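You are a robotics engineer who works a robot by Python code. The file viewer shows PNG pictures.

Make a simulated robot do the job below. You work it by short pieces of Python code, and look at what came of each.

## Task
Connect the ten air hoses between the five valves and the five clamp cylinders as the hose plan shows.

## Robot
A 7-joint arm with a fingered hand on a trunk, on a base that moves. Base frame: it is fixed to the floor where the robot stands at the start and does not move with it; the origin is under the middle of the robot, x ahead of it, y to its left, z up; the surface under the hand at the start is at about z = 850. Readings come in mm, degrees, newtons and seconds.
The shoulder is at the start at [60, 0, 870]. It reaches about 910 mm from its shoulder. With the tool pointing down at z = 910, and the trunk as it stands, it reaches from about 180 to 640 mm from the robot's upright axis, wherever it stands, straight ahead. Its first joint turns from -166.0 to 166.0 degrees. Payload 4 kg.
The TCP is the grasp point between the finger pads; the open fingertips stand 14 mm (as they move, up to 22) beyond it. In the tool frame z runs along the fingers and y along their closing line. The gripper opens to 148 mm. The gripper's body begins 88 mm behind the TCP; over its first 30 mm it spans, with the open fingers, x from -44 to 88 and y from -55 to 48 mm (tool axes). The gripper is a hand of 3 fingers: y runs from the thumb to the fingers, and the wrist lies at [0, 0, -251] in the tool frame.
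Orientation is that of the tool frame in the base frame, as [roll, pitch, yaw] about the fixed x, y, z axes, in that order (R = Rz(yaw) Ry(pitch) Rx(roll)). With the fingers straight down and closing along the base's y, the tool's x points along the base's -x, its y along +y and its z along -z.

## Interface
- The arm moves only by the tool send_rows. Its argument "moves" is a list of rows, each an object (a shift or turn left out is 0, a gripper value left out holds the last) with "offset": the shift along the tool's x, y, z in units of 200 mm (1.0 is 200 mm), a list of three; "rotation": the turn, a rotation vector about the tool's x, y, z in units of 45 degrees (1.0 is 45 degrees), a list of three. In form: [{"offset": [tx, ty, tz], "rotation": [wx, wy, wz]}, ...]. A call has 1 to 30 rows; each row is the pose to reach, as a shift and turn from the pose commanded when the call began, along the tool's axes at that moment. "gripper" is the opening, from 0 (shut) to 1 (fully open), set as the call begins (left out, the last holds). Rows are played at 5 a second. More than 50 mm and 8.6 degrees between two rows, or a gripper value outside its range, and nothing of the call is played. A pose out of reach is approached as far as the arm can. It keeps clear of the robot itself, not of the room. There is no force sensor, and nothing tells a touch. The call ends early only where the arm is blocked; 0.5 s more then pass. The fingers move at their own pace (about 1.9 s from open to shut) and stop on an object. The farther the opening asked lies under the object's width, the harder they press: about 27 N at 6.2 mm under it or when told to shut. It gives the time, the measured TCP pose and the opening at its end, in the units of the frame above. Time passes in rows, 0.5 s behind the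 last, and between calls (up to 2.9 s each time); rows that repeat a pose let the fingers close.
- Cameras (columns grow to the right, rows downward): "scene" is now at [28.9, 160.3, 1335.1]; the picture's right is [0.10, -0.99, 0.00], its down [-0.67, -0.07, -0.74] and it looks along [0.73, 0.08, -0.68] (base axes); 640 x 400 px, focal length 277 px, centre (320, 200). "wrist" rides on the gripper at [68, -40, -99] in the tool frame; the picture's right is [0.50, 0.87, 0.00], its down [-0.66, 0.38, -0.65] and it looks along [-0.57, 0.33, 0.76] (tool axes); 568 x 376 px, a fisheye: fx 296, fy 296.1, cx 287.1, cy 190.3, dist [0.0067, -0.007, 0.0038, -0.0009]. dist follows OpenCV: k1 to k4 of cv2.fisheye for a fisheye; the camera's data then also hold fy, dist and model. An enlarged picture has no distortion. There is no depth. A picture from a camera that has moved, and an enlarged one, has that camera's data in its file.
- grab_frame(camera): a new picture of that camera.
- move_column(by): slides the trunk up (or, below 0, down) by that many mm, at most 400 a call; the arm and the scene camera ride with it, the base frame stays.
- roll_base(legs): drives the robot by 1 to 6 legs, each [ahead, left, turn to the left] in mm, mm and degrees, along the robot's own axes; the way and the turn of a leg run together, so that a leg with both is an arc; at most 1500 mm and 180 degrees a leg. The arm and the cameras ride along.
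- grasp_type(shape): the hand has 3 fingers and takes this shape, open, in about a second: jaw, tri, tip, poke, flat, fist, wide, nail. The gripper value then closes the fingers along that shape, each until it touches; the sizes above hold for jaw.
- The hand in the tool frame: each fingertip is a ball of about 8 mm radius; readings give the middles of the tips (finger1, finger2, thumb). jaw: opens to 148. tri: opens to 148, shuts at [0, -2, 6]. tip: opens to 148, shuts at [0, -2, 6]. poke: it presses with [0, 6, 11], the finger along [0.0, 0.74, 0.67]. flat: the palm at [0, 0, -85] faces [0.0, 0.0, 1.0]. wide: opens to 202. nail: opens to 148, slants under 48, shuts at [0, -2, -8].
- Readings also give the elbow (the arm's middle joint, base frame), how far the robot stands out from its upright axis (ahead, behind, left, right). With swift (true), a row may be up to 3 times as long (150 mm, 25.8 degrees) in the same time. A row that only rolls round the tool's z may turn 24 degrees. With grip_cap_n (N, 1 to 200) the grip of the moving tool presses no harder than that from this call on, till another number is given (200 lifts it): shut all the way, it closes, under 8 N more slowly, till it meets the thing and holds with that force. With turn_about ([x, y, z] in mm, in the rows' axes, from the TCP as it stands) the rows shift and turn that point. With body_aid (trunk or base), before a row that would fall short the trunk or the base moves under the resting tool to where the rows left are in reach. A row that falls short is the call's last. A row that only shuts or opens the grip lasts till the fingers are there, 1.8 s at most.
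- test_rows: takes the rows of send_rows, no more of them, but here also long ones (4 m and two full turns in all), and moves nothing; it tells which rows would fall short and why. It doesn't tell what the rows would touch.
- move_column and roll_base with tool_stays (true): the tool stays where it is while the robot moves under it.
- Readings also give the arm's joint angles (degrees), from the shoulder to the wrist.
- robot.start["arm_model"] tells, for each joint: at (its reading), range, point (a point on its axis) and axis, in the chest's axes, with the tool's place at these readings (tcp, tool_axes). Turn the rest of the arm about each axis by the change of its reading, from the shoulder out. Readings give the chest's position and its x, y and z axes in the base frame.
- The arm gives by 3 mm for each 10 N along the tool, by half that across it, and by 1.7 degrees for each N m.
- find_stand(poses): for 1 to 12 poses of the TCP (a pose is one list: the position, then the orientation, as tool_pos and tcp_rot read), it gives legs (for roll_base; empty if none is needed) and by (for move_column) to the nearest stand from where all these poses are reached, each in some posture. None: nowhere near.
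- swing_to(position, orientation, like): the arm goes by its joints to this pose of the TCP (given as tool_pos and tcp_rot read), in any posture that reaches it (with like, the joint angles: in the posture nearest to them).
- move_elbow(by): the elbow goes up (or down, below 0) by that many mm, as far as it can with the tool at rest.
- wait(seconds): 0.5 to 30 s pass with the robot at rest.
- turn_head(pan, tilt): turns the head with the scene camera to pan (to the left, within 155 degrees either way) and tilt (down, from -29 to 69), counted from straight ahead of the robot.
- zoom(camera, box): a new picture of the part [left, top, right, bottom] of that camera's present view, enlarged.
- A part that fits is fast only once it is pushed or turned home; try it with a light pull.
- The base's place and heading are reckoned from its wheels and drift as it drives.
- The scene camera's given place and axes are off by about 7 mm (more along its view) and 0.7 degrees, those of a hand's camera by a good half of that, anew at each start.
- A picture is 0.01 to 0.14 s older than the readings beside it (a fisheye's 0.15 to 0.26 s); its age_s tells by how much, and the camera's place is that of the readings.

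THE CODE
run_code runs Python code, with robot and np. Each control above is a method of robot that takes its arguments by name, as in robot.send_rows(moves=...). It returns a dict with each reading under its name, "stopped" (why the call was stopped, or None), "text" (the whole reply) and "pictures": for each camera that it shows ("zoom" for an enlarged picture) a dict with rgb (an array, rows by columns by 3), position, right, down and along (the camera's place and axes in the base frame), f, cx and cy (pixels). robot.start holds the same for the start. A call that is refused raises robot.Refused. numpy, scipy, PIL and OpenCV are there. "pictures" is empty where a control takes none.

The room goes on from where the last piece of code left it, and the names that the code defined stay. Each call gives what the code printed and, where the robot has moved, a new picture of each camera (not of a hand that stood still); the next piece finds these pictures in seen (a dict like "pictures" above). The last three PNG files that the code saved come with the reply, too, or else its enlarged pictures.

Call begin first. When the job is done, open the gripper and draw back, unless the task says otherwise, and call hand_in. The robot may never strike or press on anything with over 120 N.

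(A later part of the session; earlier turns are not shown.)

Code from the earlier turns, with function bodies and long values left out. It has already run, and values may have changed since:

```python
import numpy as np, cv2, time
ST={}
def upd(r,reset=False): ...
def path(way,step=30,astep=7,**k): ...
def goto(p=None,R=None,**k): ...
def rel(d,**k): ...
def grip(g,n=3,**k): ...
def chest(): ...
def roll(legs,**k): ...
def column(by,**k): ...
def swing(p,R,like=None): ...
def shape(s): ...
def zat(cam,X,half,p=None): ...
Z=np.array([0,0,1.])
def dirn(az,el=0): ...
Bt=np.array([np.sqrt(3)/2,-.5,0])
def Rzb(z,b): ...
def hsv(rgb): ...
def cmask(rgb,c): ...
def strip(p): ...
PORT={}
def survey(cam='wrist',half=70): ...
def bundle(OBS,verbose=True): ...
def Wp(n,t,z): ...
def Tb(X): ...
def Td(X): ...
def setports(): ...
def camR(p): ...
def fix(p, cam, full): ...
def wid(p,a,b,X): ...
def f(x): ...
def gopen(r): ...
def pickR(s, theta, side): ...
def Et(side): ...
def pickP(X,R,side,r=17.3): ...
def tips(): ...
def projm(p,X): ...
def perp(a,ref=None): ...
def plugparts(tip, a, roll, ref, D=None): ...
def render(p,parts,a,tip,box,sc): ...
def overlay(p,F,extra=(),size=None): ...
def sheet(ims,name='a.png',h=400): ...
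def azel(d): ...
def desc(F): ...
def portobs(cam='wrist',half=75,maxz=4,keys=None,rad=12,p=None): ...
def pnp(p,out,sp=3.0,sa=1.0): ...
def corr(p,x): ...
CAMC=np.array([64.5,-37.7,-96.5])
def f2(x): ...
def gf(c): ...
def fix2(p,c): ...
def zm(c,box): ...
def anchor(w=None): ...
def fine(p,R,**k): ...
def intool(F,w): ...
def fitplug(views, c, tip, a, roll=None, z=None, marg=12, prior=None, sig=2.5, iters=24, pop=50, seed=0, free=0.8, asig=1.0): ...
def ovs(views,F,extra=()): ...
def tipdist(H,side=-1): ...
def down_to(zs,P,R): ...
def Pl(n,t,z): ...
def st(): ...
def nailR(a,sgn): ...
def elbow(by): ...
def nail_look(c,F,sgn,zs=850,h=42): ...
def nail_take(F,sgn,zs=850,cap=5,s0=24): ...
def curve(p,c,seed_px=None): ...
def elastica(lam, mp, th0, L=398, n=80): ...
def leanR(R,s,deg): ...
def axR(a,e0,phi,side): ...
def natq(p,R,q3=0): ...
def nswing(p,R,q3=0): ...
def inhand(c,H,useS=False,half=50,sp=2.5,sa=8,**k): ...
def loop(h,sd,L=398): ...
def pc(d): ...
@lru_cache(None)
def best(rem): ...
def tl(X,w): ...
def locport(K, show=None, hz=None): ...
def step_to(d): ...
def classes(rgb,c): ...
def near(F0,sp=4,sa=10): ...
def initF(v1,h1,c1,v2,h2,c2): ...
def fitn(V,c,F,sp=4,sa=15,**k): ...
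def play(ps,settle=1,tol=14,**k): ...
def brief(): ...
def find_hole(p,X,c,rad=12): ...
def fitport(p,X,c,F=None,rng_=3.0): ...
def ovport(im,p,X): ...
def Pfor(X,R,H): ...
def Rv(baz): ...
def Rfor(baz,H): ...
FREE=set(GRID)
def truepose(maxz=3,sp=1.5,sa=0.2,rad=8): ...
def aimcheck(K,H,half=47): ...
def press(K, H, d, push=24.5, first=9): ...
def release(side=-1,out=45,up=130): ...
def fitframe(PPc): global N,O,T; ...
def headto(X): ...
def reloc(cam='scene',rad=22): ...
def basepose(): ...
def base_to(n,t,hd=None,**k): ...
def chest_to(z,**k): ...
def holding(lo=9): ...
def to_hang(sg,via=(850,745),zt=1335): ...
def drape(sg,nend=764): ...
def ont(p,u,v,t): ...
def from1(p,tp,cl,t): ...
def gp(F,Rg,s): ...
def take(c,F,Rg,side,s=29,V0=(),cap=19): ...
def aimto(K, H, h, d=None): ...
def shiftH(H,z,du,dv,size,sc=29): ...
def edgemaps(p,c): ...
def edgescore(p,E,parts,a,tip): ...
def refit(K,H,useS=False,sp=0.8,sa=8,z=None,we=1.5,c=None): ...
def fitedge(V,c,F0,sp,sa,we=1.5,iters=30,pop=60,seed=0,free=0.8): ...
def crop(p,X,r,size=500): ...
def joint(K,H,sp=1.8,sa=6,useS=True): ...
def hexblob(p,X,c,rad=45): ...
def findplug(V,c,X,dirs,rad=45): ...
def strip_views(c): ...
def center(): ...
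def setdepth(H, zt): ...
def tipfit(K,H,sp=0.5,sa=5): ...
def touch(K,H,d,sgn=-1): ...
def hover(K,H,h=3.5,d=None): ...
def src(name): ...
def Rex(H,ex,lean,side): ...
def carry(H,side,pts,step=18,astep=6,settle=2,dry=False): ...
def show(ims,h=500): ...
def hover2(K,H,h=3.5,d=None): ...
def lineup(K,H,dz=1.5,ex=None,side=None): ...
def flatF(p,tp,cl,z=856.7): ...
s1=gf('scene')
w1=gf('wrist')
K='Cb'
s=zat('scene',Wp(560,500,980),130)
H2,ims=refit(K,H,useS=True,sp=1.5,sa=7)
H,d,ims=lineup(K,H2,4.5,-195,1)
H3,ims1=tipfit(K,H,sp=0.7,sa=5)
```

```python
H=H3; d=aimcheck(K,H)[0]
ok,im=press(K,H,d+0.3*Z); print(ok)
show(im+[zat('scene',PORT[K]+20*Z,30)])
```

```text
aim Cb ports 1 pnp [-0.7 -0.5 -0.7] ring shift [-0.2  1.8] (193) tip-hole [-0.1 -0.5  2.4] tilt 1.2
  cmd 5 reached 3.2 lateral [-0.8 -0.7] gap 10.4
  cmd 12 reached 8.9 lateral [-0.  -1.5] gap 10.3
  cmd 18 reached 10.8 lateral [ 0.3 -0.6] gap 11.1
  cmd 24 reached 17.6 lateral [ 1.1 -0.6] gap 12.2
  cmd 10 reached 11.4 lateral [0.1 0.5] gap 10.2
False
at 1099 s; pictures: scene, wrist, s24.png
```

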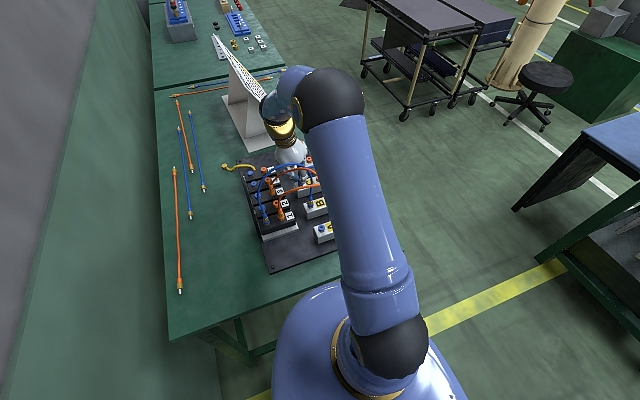

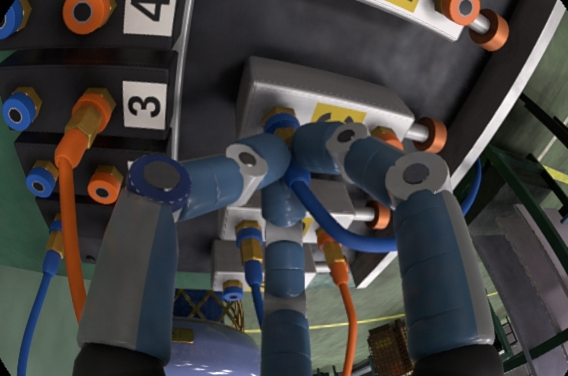

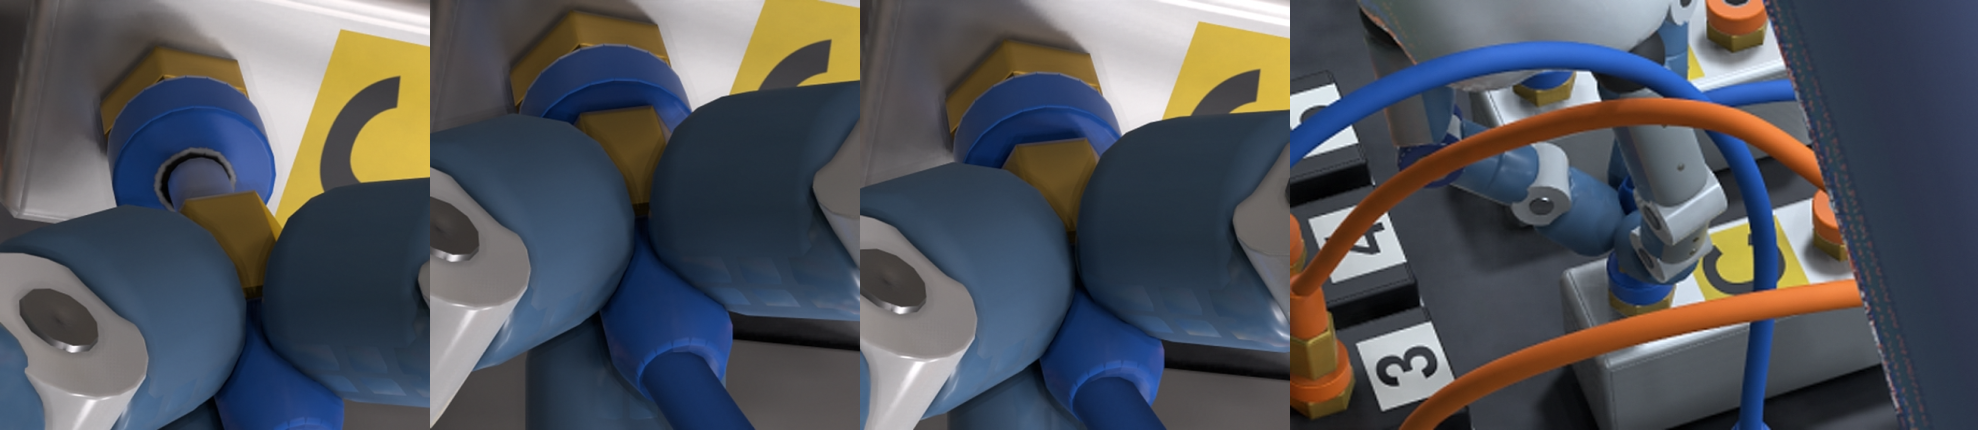

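```python
FREE.discard('Cb')
R=ST['cR']; p=ST['cp']; grip(gopen(21),4)
path([(p+20*Z+5*dirn(-15),R),(p+60*Z+25*dirn(-35),R),(p+130*Z+55*dirn(-60),R)],step=10,settle=2); w1=anchor()
z1=zat('wrist',PORT['Cb']+15*Z,40,w1)
path([(p+250*Z+65*dirn(-60),R),(Wp(850,520,1230),Rv(-40))],step=25,settle=1)
s=zat('scene',Wp(560,500,950),130); z=zat('scene',PORT['Cb']+15*Z,22)
show([w1,z1],500); show([s,z],600)
```

```text
at 1108 s; pictures: scene, wrist, s25.png, s26.png
```

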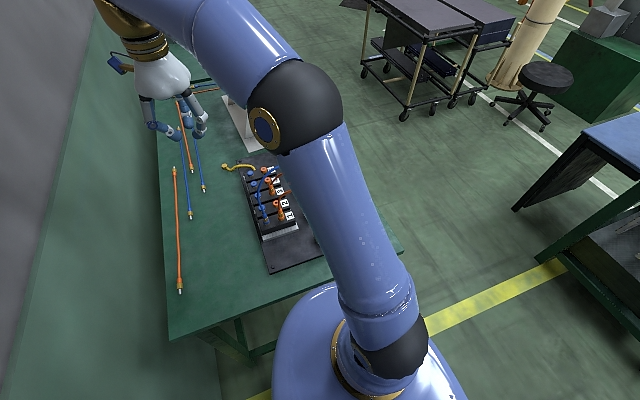

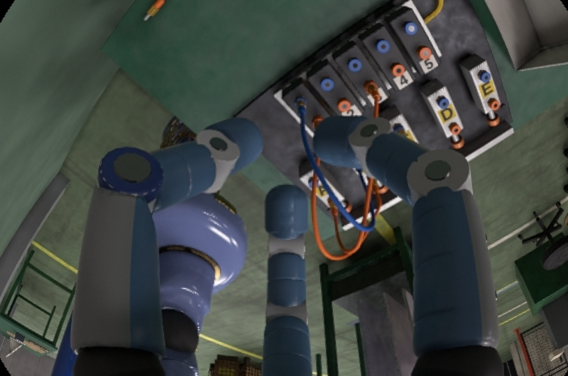

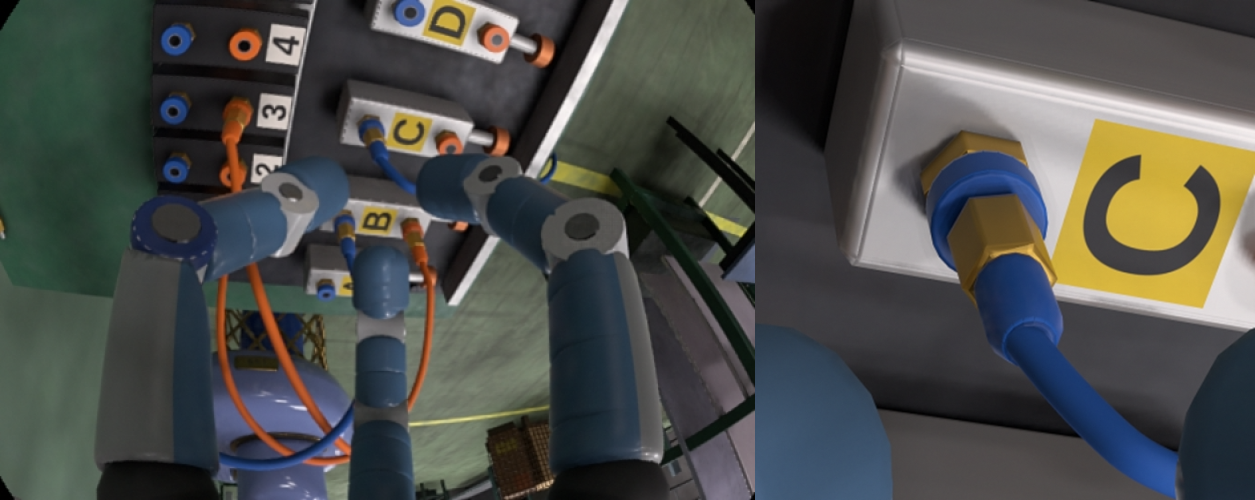

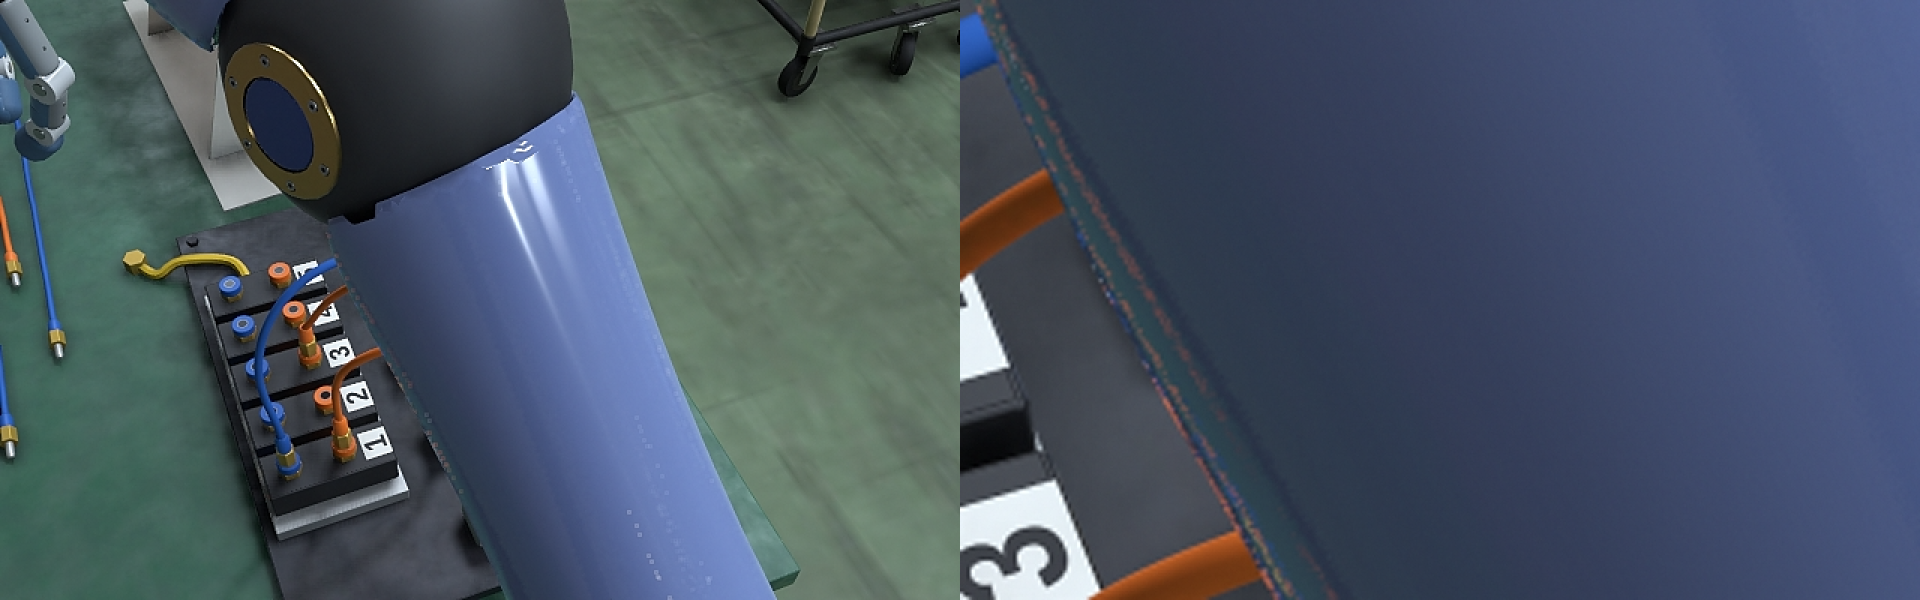

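```python
s=gf('scene')
F=dict(tip=Wp(1014,674,856.7),a=dirn(-91))
sg=-1; Rn=nailR(F['a'],sg)
shape('nail'); grip(gopen(22),grip_cap_n=5)
X=F['tip']+23*F['a']
nswing(X+200*Z+22*Rn@Bt,Rn,q3=10)
w=anchor(); z=zat('wrist',X,50,w); F=fitplug([z],'o',F['tip'],F['a'],z=856.7,sig=5); print(desc(F))
F,im=nail_look('o',F,sg,h=50)
show([overlay(z,F),im])
```

```text
like [ -44.9   26.9    1.7   90.4   -0.9   62.7 -102.1] 0.0
t 1115.0 tcp [ 991.4  651.  1055.5] err [0. 0. 0.] gap 28.9 q [ -43   27    4   90   -2   63 -101] base [ 636.7 1051.5] hd -89.7 chest 1141 
tip [1017.5  676.8  856.7] hosedir az,el [-90.9   0. ] score 584
tip [1018.5  676.9  856.7] hosedir az,el [-93.   0.] score 423
at 1117 s; pictures: scene, wrist, s27.png
```

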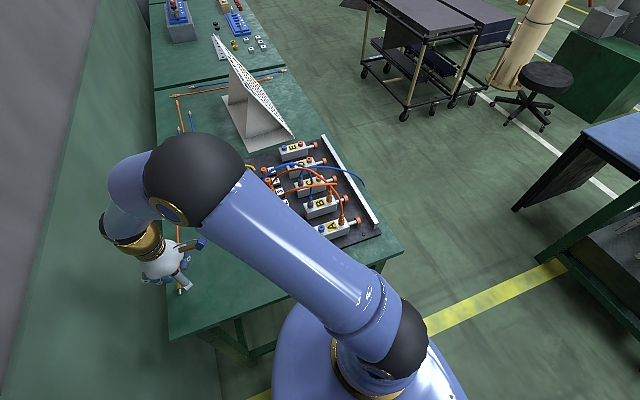

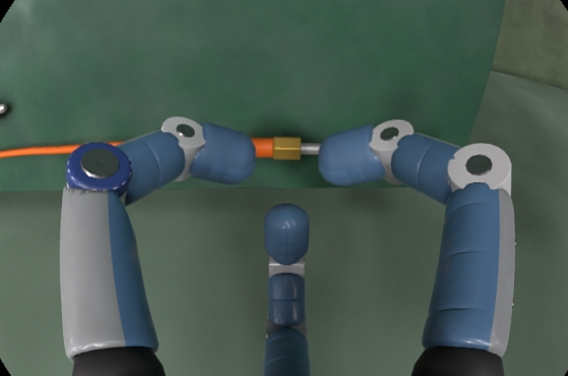

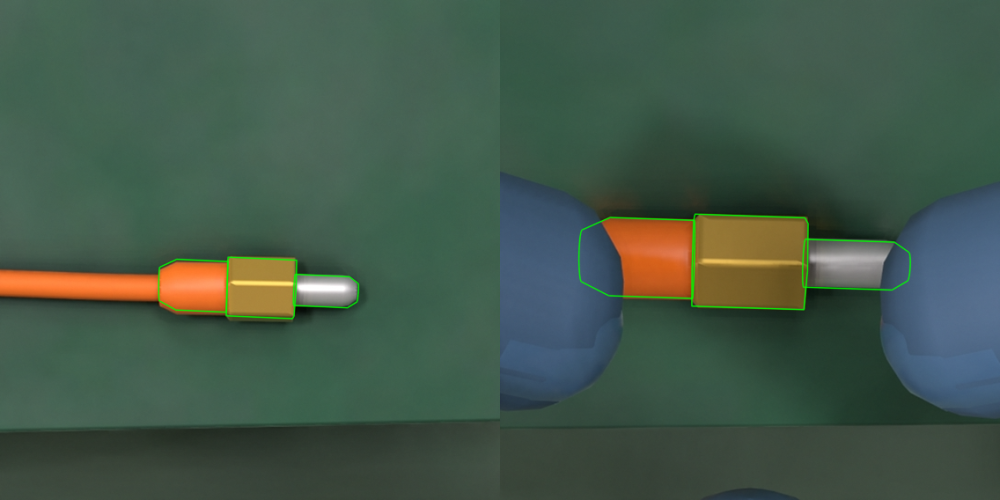

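```python
ok,im=nail_take(F,sg); holding(); grip(0,3,grip_cap_n=9)
to_hang(sg)
drape(sg)
F,V=strip_views('o')
show([im]+ovs(V,F))
```

```text
gap 29.2 r [21.2 22.2 22. ] z [-8.2 -8.5 -7.6] tcp [1011.   654.5  849.5] err [-1.3  1.3  1.5]
gap 15.2 r [10.7 16.1 15.8] z [-9.6 -9.4 -9.6] tcp [1012.8  653.7  872.4] err [0.5 0.5 0.4]
t 1143.2 tcp [ 412.7  742.1 1256.8] err [-2.3  0.1 -3.2] gap 12.2 q [-25  -9 -60  95  -8  90 -94] base [ 636.7 1051.5] hd -89.7 chest 1139 
like [ 54.4   9.5   6.3 112.4  -8.   52.5 106.3] 0.0
t 1174.5 tcp [315.2 736.  949. ] err [0. 0. 0.] gap 51.4 q [ 50   9   1 112  -7  52 106] base [ 636.7 1051.5] hd -89.7 chest 1011 
hex at [333.9 733.5 796.5] [0.35, 0.35]
tip [321.1 736.8 787.8] hosedir az,el [-0.2 48.1] score 929
at 1176 s; pictures: scene, wrist, s28.png
```

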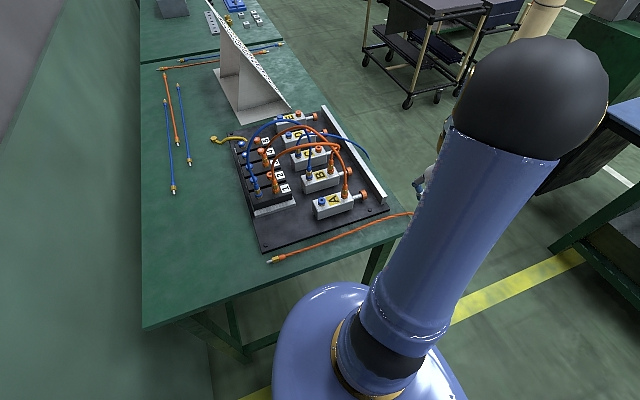

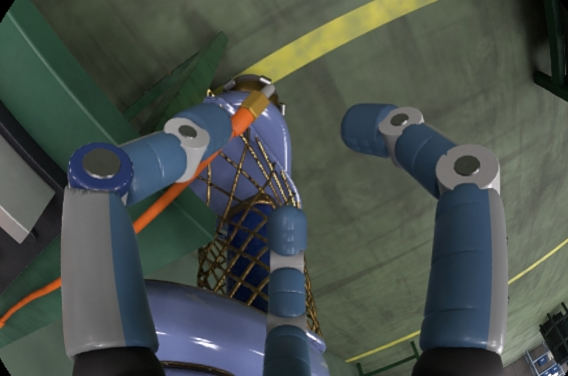

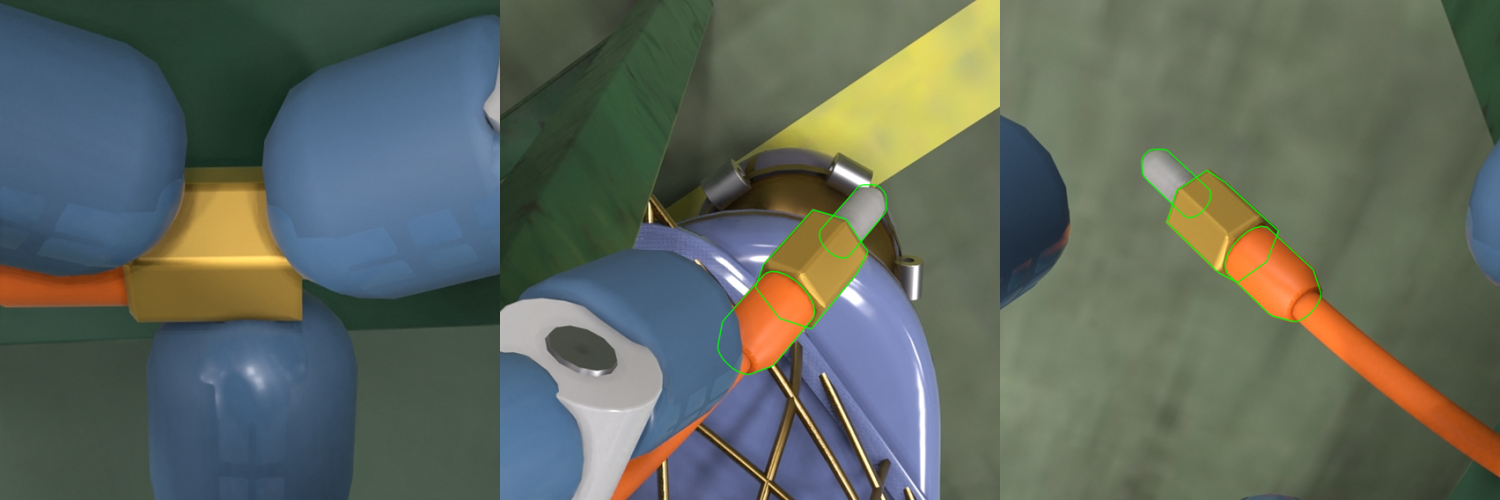

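```python
lib=r'''
def take_stiff(c,F,V,side=1,phi=32,s=31):
    Rg=axR(F['a'],dirn(180)+Z,phi,side); print('cam az',azel(Rg@Bt),'hand',azel(-Rg[:,2]))
    goto(Wp(310,740,950))
    if side>0: nswing(Wp(310,730,950),Rg,q3=15)
    G=gp(F,Rg,s); E=Rg@Et(side)
    grip(gopen(20),2,grip_cap_n=8)
    goto(G+25*E-30*Rg[:,2],Rg,step=15)
    H,ims=take(c,F,Rg,side,s,V); brief(); return H,ims
'''
open('lib24.py','a').write(lib); exec(lib)
H,ims=take_stiff('o',F,V); show(ims)
```

```text
cam az [119.5   5. ] hand [-0.6 80.1]
like [  55.6    9.9    8.5  112.3  -10.7   51.1 -130.9] 0.0
t 1181.2 tcp [311.2 730.6 949.7] err [0. 0. 0.] gap 51.4 q [  58   10   12  112  -12   51 -130] base [ 636.7 1051.5] hd -89.7 chest 1012 
tip [322.1 736.8 787.6] hosedir az,el [ 0.  48.1] score 1336
gap 24.2 r [20.7 20.4 20. ] z [5.7 5.6 5.9] tcp [345.3 737.4 818.6] err [0.4 0.7 2.2]
gap 8.6 r [11.3 11.8  8.8] z [4.8 4.8 4.2] tcp [345.  737.4 818.5] err [0.2 0.6 2.1]
tip [329.1 738.  783.8] hosedir az,el [ 1.7 61.7] score 168 | in tool [ 0.5 -9.6 37. ] [0.017, 0.313, -0.95] phi 18.3
s [35.2 35.4 31.4] up [-3.6 -5.1  9.5] lat [  9.1 -11.1  -0.2] d [ 9.8 12.2  9.5]
t 1190.3 tcp [344.4 737.7 819.1] err [-0.4  0.9  2.7] gap 8.6 q [  48   20    4  127  -19   27 -119] base [ 636.7 1051.5] hd -89.7 chest 1012
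at 1190 s; pictures: scene, wrist, s29.png
```

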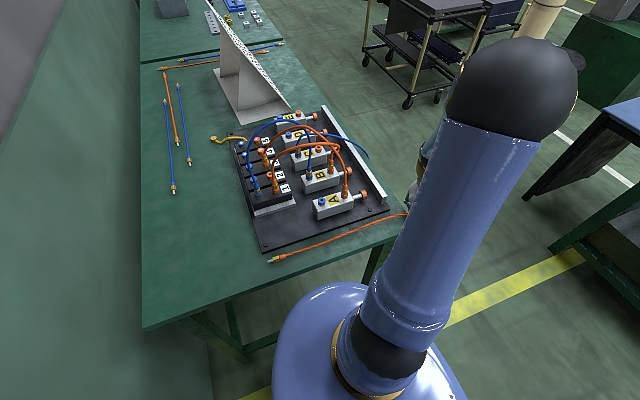

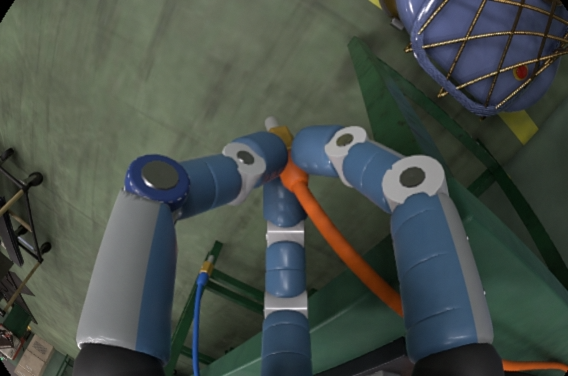

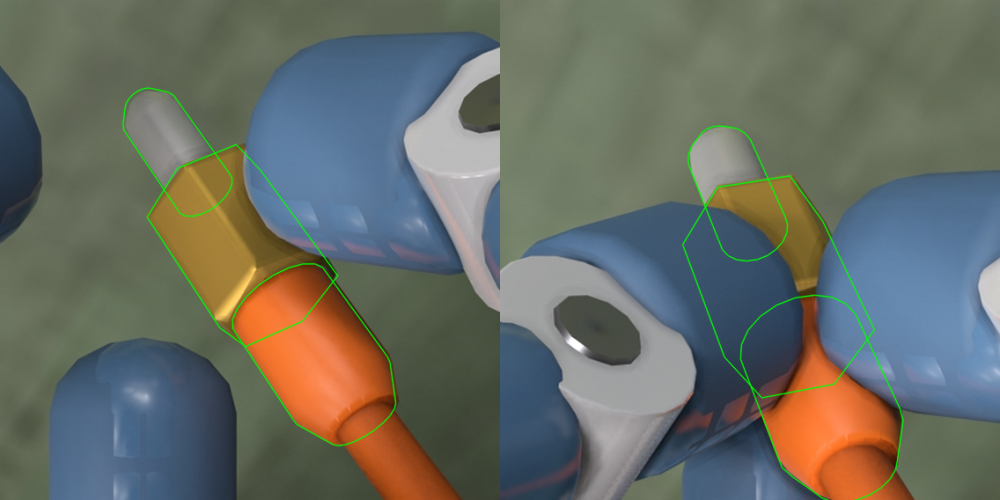

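```python
lib=r'''
def lift_front(H,t_end,ex=-180):
    carry(H,1,[(335,732,870,0,25),(380,738,1020,0,15)])
    chest_to(1140,tool_stays=True)
    carry(H,1,[(430,742,1220,0,10),(330,730,1230,-60,10),(320,680,1220,-120,10),(330,600,1200,ex,10),(345,t_end,1160,ex,10)],settle=3)
    carry(H,1,[(375,t_end,1020,ex,5)],settle=3)
'''
open('lib24.py','a').write(lib); exec(lib)
K='Co'
lift_front(H,425,-175)
carry(H,1,[(420,425,960,-175,5),(500,425,955,-175,3)],step=14)
s=zat('scene',Wp(540,480,980),130); w=gf('wrist')
show([s,w],600)
```

```text
t 1193.7 tcp [ 385.5  735.3 1059. ] err [-2.  -1.5  1.5] gap 8.3 q [  53    2    7  101    1   80 -136] base [ 636.7 1051.5] hd -89.7 chest 1012 
STOPPED None want [ 340.7  425.8 1198. ] at [ 336.1  461.5 1203.1] ['out of reach, approached as far as the arm can: row 22 (row 22: the arm is stretched; short by 17.0 mm and 0.0 degrees)'] [ 27.1  54.6  -1.3  14.8  -5.1 105.1  55.9]
Traceback (most recent call last):
  File "code140", line 10, in <module>
    lift_front(H,425,-175)
    ~~~~~~~~~~^^^^^^^^^^^^
RuntimeError: stopped
at 1208 s; pictures: scene, wrist
```

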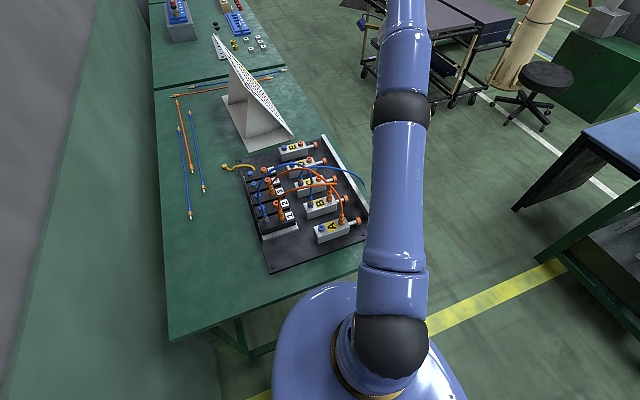

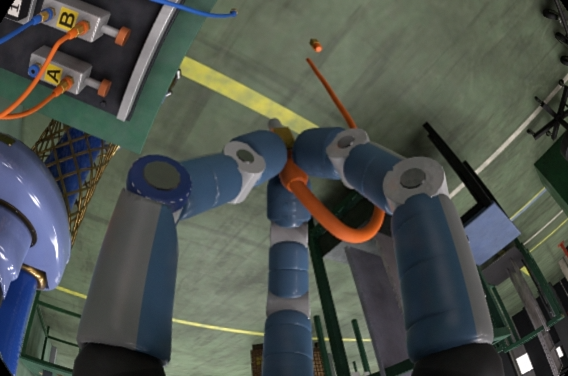

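```python
upd(robot.wait(seconds=3),True); w=anchor()
z=zm('wrist',[315-50,55-50,315+50,55+50])
show([w,z],600)
```

```text
at 1215 s; pictures: scene, wrist, s30.png
```

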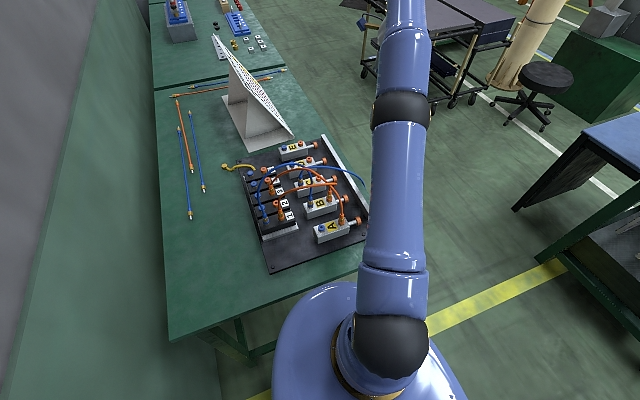

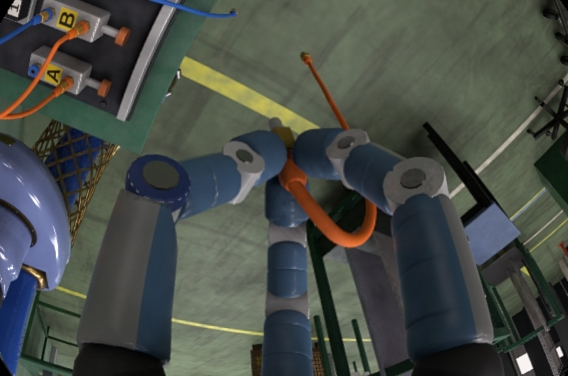

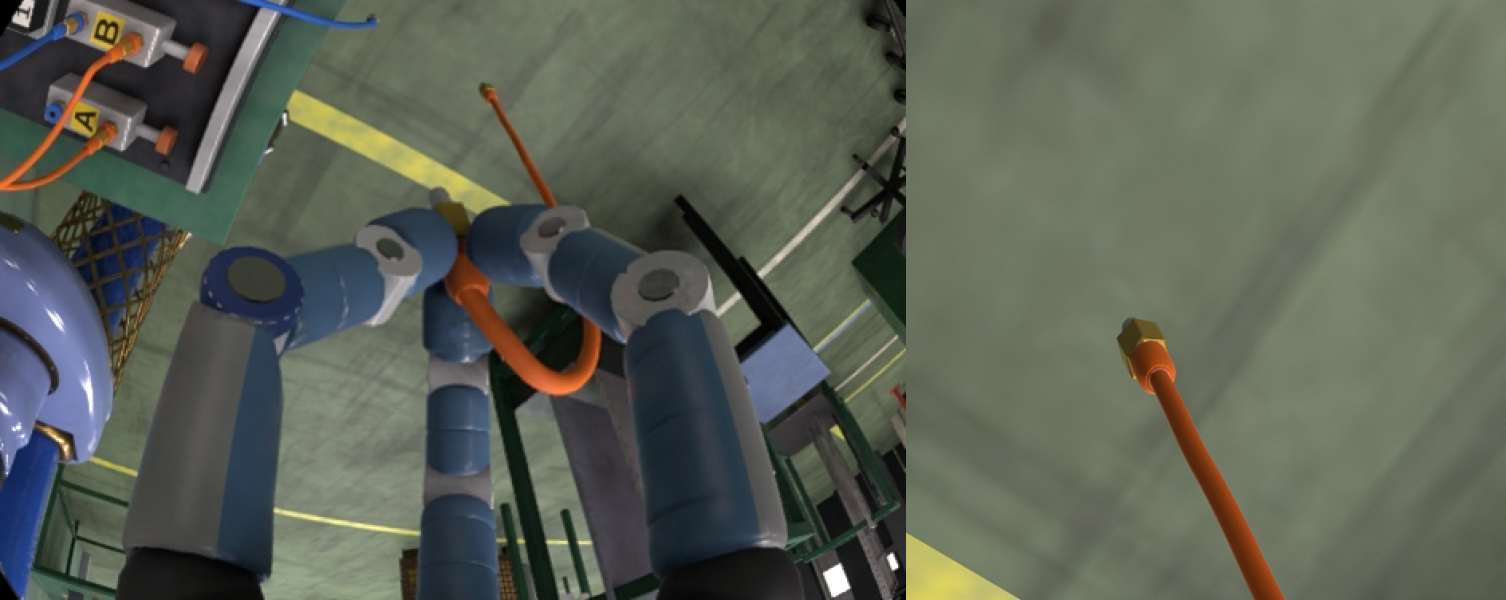

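```python
carry(H,1,[(365,460,1060,-175,5),(380,435,1010,-175,5)],settle=3)
carry(H,1,[(420,425,960,-175,5),(500,425,955,-175,3)],step=14)
s=zat('scene',Wp(540,480,980),130); w=gf('wrist')
show([s,w],600)
```

```text
t 1217.8 tcp [ 375.9  435.6 1047.8] err [-3.1 -0.5 -0.4] gap 8.5 q [18 45 -4 62 -9 67 67] base [ 636.7 1051.5] hd -89.7 chest 1140 
t 1221.0 tcp [496.9 425.9 995.1] err [-3.4 -0.3  1.9] gap 8.6 q [  5  44  -4  75 -14  58  84] base [ 636.7 1051.5] hd -89.7 chest 1140
at 1223 s; pictures: scene, wrist, s31.png
```

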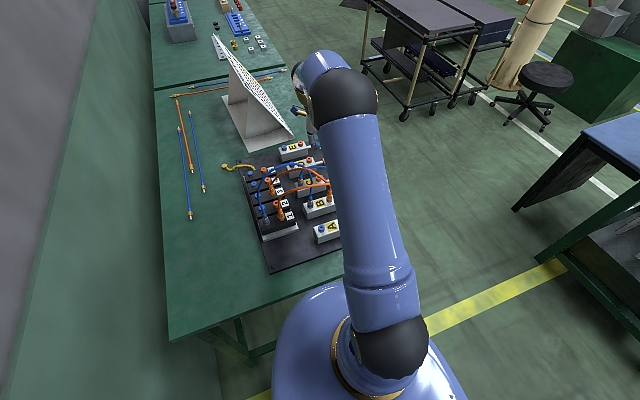

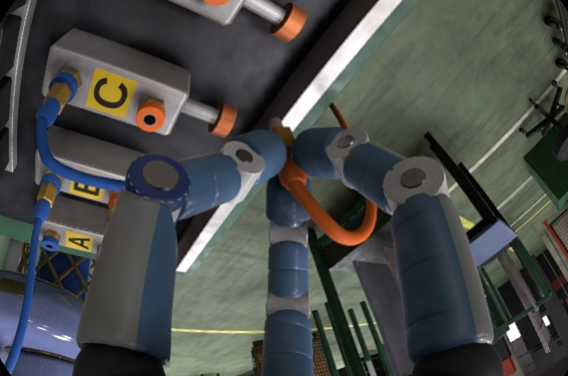

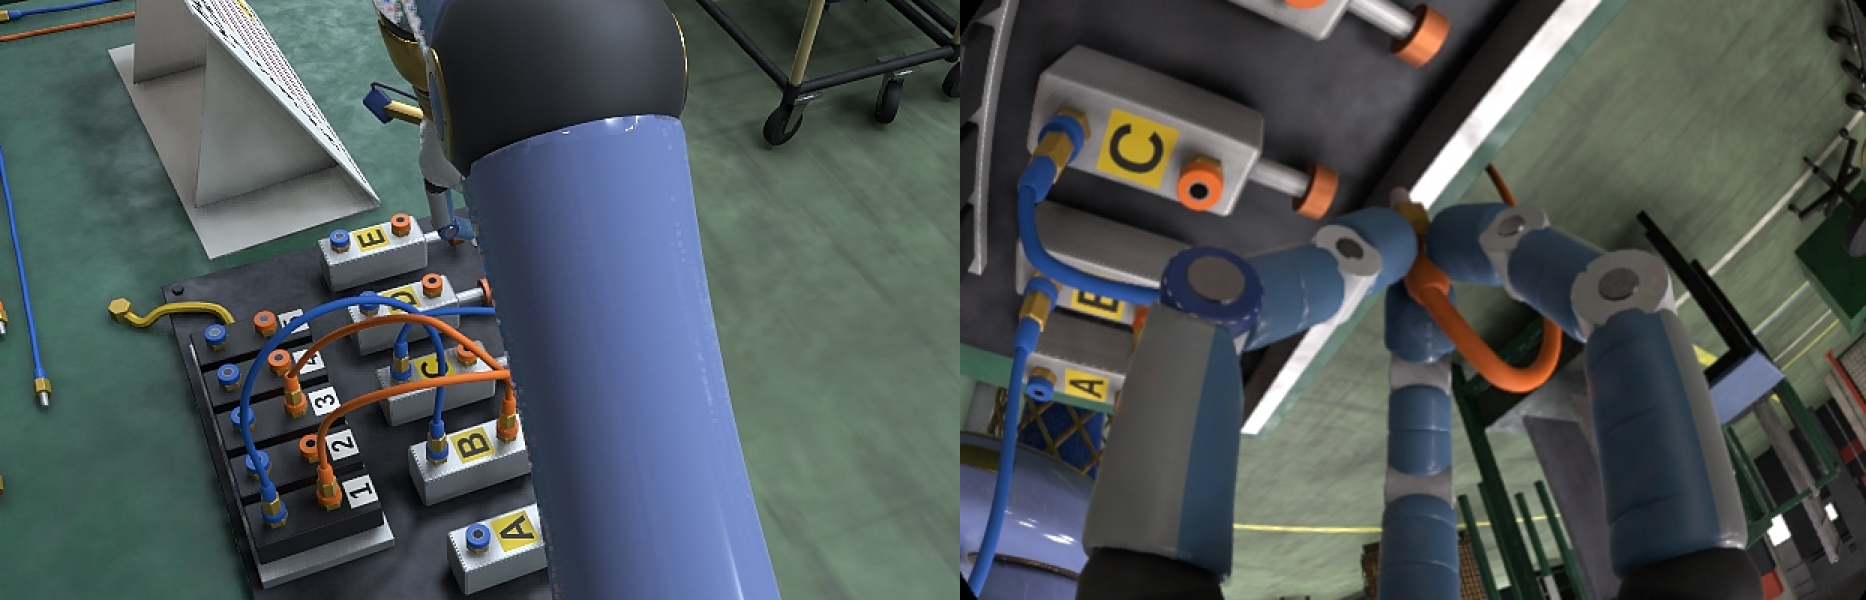

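```python
carry(H,1,[(545,425,945,-175,0)],step=14)
H2,ims0=refit(K,H,useS=False,sp=1.2,sa=7)
H=setdepth(H2,39.5)
carry(H,1,[(547.8,472.3,934,-175,0)],step=8)
w=gf('wrist'); s=zat('scene',Wp(540,490,980),90)
d,im,z,Ft=aimcheck(K,H)
show(ims0+[im,s])
```

```text
t 1225.4 tcp [543.8 426.4 983.2] err [-3.5 -0.   0.1] gap 8.5 q [ -2  44  -6  78 -16  57  92] base [ 636.7 1051.5] hd -89.7 chest 1140 
refit tip [ 3.1 -9.5 36.4] moved [ 2.5  0.2 -0.6] turn 6.2 phi 20.3 score 181
t 1227.3 tcp [547.  471.5 975.4] err [-2.8 -0.8  0.9] gap 9.3 q [ -1  39  -6  87 -15  55  90] base [ 636.7 1051.5] hd -89.7 chest 1140 
aim Co ports 1 pnp [-0.2 -1.9 -0.6] ring shift [0. 0.] (263) tip-hole [-2.4 -3.1 18.1] tilt 0.4
at 1229 s; pictures: scene, wrist, s32.png
```

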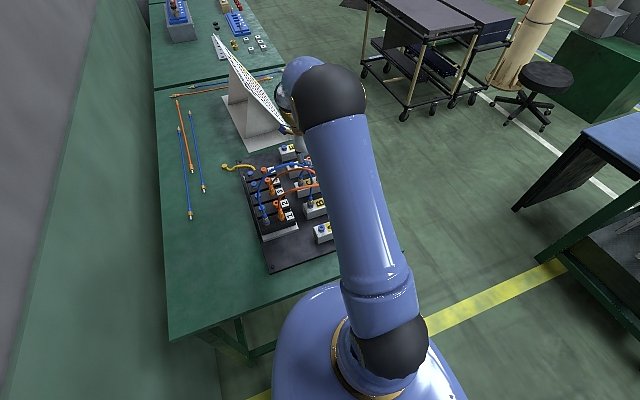

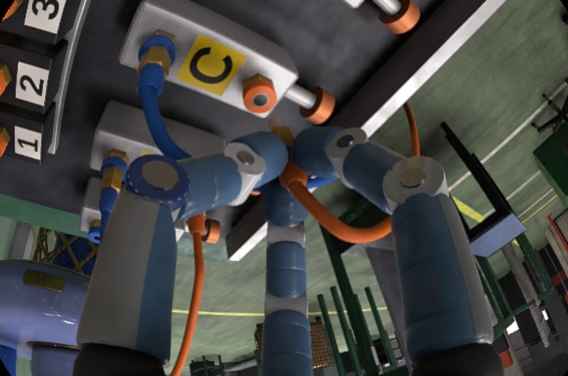

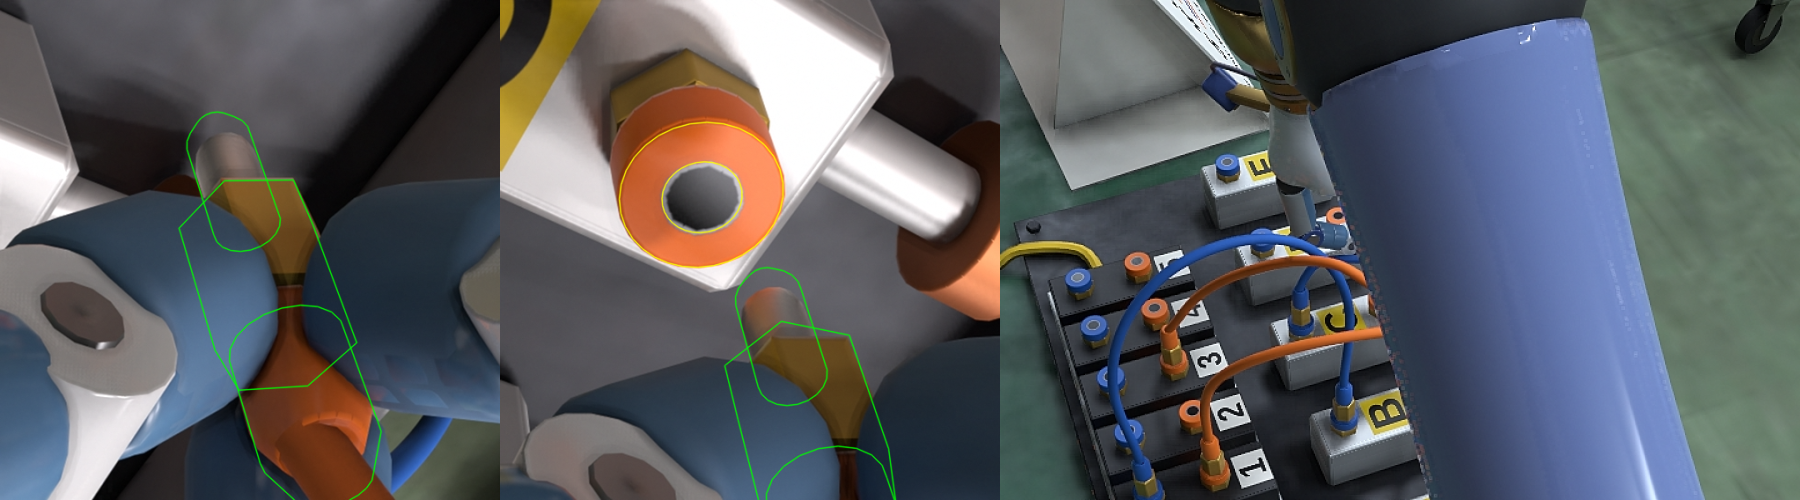

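```python
lib=r'''
def nudge(H,z,du,dv,hdisp=500):
    # move the tip by (du,dv) pixels of a picture shown hdisp high; keep its depth in the tool
    k=z['rgb'].shape[0]/hdisp; R=z['toolR']; dist=np.linalg.norm(H[0]-CAMC)
    dl=R.T@(z['right']*du+z['down']*dv)*k*dist/z['f']
    return setdepth((H[0]+dl,H[1]),H[0][2])
def lineup2(K,H):
    aimto(K,H,9); d,im0,z,Ft=aimcheck(K,H)
    H=touch(K,H,d)
    aimto(K,H,3.5); d,im,z,Ft=aimcheck(K,H)
    return H,d,z,[im0,im]
'''
open('lib24.py','a').write(lib); exec(lib)
H=nudge(H,z,5,19); print(H)
H,d,z,ims=lineup2(K,H)
show(ims+[gf('wrist')])
```

```text
(array([-0.1, -7.3, 39.5]), array([-0. ,  0.2, -1. ]))
aim Co ports 1 pnp [-0.2 -1.9 -0.6] ring shift [0. 0.] (263) tip-hole [-4.  -1.6 18.6] tilt 3.8
aim Co ports 1 pnp [-0.4 -2.  -0.5] ring shift [0. 0.] (234) tip-hole [-0.   0.5 10.7] tilt 0.3
touch at -2 give 2.2 ports 1 tip in tool [-0.1 -7.3 39.5] -> [ 0.  -7.3 39.3]
aim Co ports 1 pnp [-0.1 -1.5 -0.5] ring shift [0.1 0.1] (191) tip-hole [6.5 2.8 3.1] tilt 0.7
aim Co ports 1 pnp [-0.3 -1.7 -0.5] ring shift [-0.   0.1] (221) tip-hole [ 0.6 -0.3  5.4] tilt 0.3
at 1239 s; pictures: scene, wrist, s33.png
```

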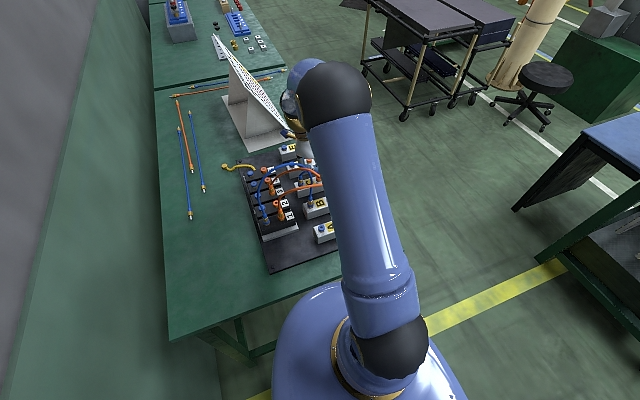

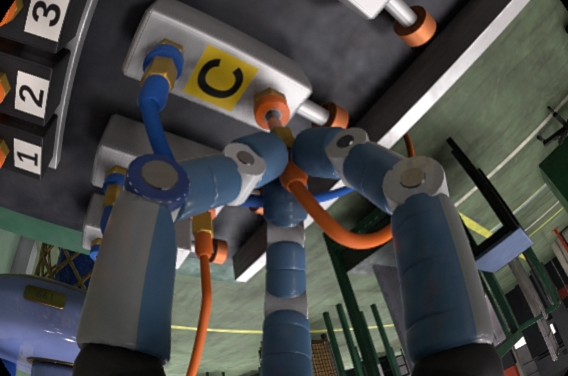

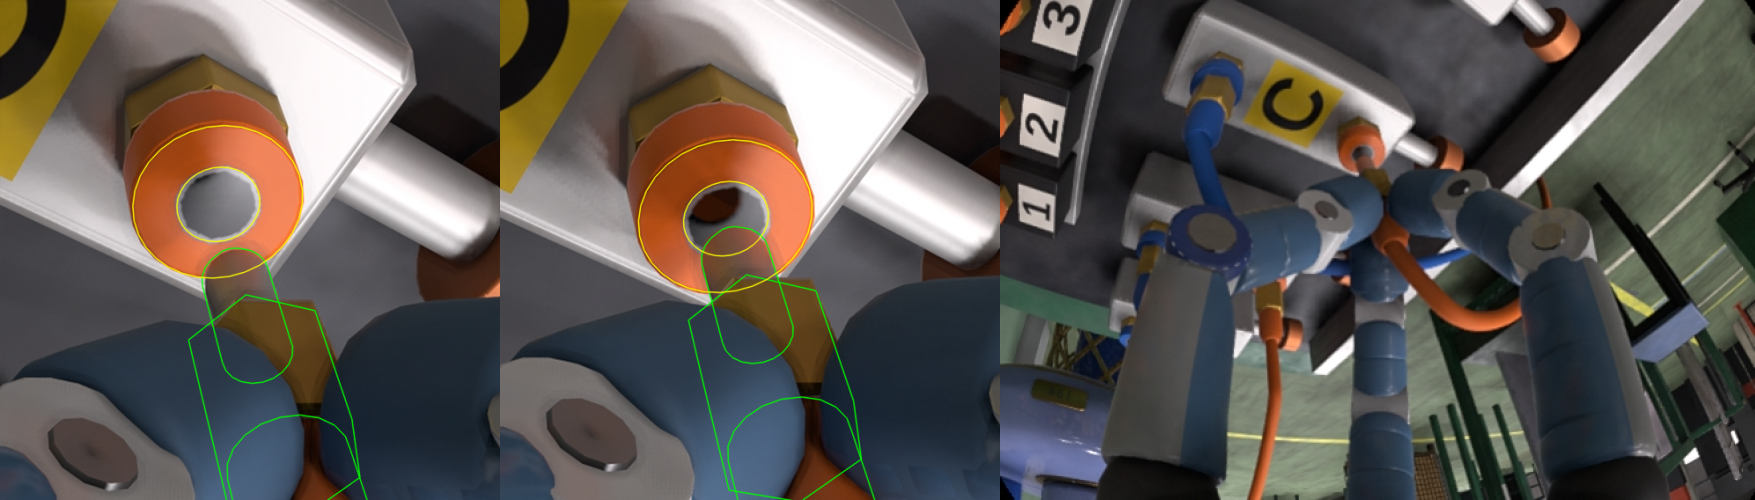

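```python
H=nudge(H,z,1,-2); d=aimcheck(K,H)[0]
ok,im=press(K,H,d); print(ok)
show(im)
```

```text
aim Co ports 1 pnp [-0.3 -1.7 -0.5] ring shift [-0.   0.1] (221) tip-hole [ 0.7 -0.6  5.4] tilt 0.7
  cmd 5 reached 4.0 lateral [-0.5  0.8] gap 9.7
  cmd 12 reached 9.9 lateral [-0.1  0.7] gap 9.8
  cmd 18 reached 10.8 lateral [0.7 0.6] gap 10.1
STOPPED None want [549.3 476.5 930.1] at [550.8 475.1 944.3] [] [  0.1  40.3  -5.3  91.3 -12.9  47.2  89.8]
Traceback (most recent call last):
  File "code145", line 2, in <module>
    ok,im=press(K,H,d); print(ok)
          ~~~~~^^^^^^^
RuntimeError: stopped
at 1246 s; pictures: scene, wrist, 1912_zoom.png, 1913_zoom.png, 1918_zoom.png
```

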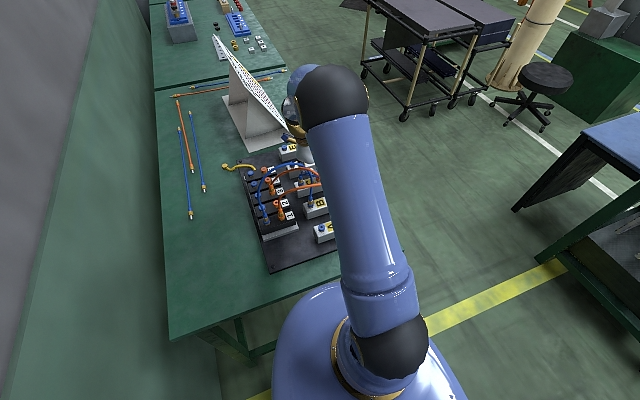

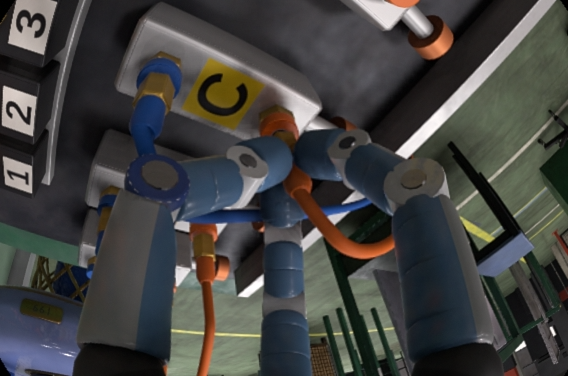

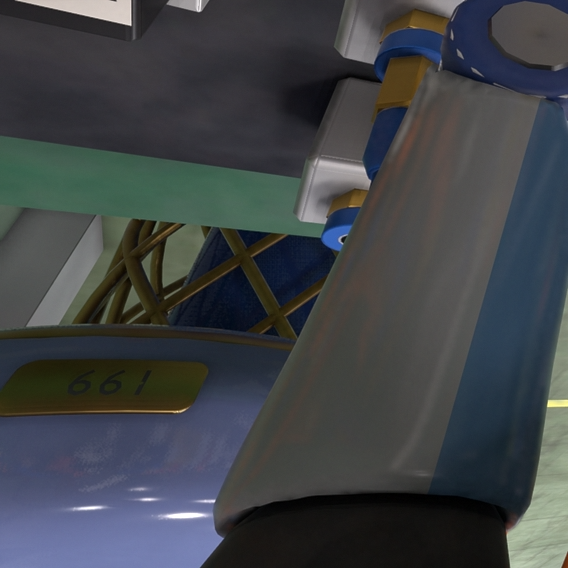

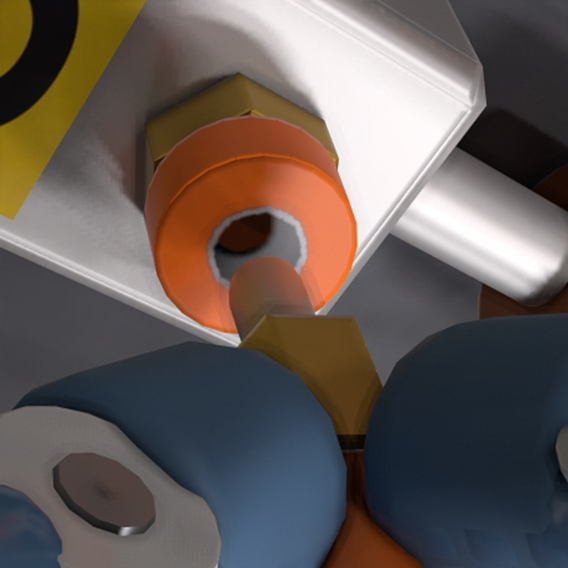

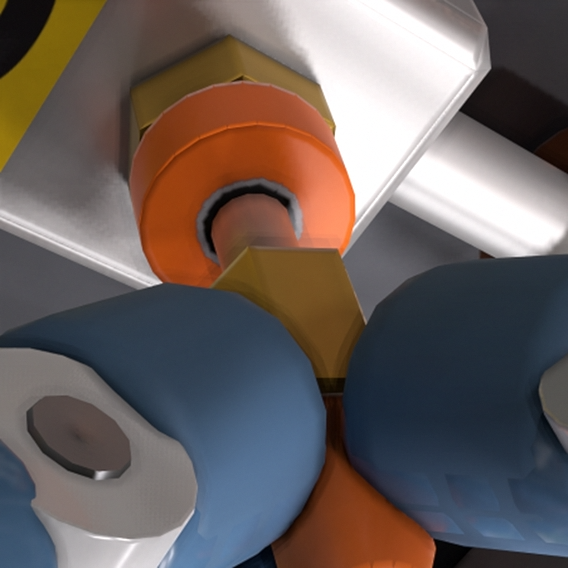

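```python
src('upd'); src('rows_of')
w0=gf('wrist'); z0=zat('wrist',PORT[K]+20*Z,55,w0); print(Tb(w0['toolp']),ST['r']['finger_gap'],ST['r']['fingertips'])
rel([0,0,12],step=3,settle=2); w1=gf('wrist'); z1=zat('wrist',PORT[K]+20*Z,55,w1); print(Tb(w1['toolp']),ST['r']['finger_gap'],ST['r']['fingertips'])
z2=zm('wrist',[100,60,240,200])
show([z0,z1,z2],600)
```

```text
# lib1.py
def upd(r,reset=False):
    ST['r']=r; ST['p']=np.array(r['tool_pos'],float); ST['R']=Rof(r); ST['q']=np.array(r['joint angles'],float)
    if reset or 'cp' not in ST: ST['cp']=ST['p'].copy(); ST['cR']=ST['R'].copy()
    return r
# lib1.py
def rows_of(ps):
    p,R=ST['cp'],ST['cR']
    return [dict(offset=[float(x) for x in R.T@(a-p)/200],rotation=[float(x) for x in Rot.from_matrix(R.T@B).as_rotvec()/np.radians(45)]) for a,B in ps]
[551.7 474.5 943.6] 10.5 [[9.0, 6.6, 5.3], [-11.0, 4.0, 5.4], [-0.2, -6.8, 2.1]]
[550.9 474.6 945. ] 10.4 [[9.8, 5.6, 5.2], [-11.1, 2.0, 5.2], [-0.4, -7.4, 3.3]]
at 1247 s; pictures: scene, wrist, s34.png
```

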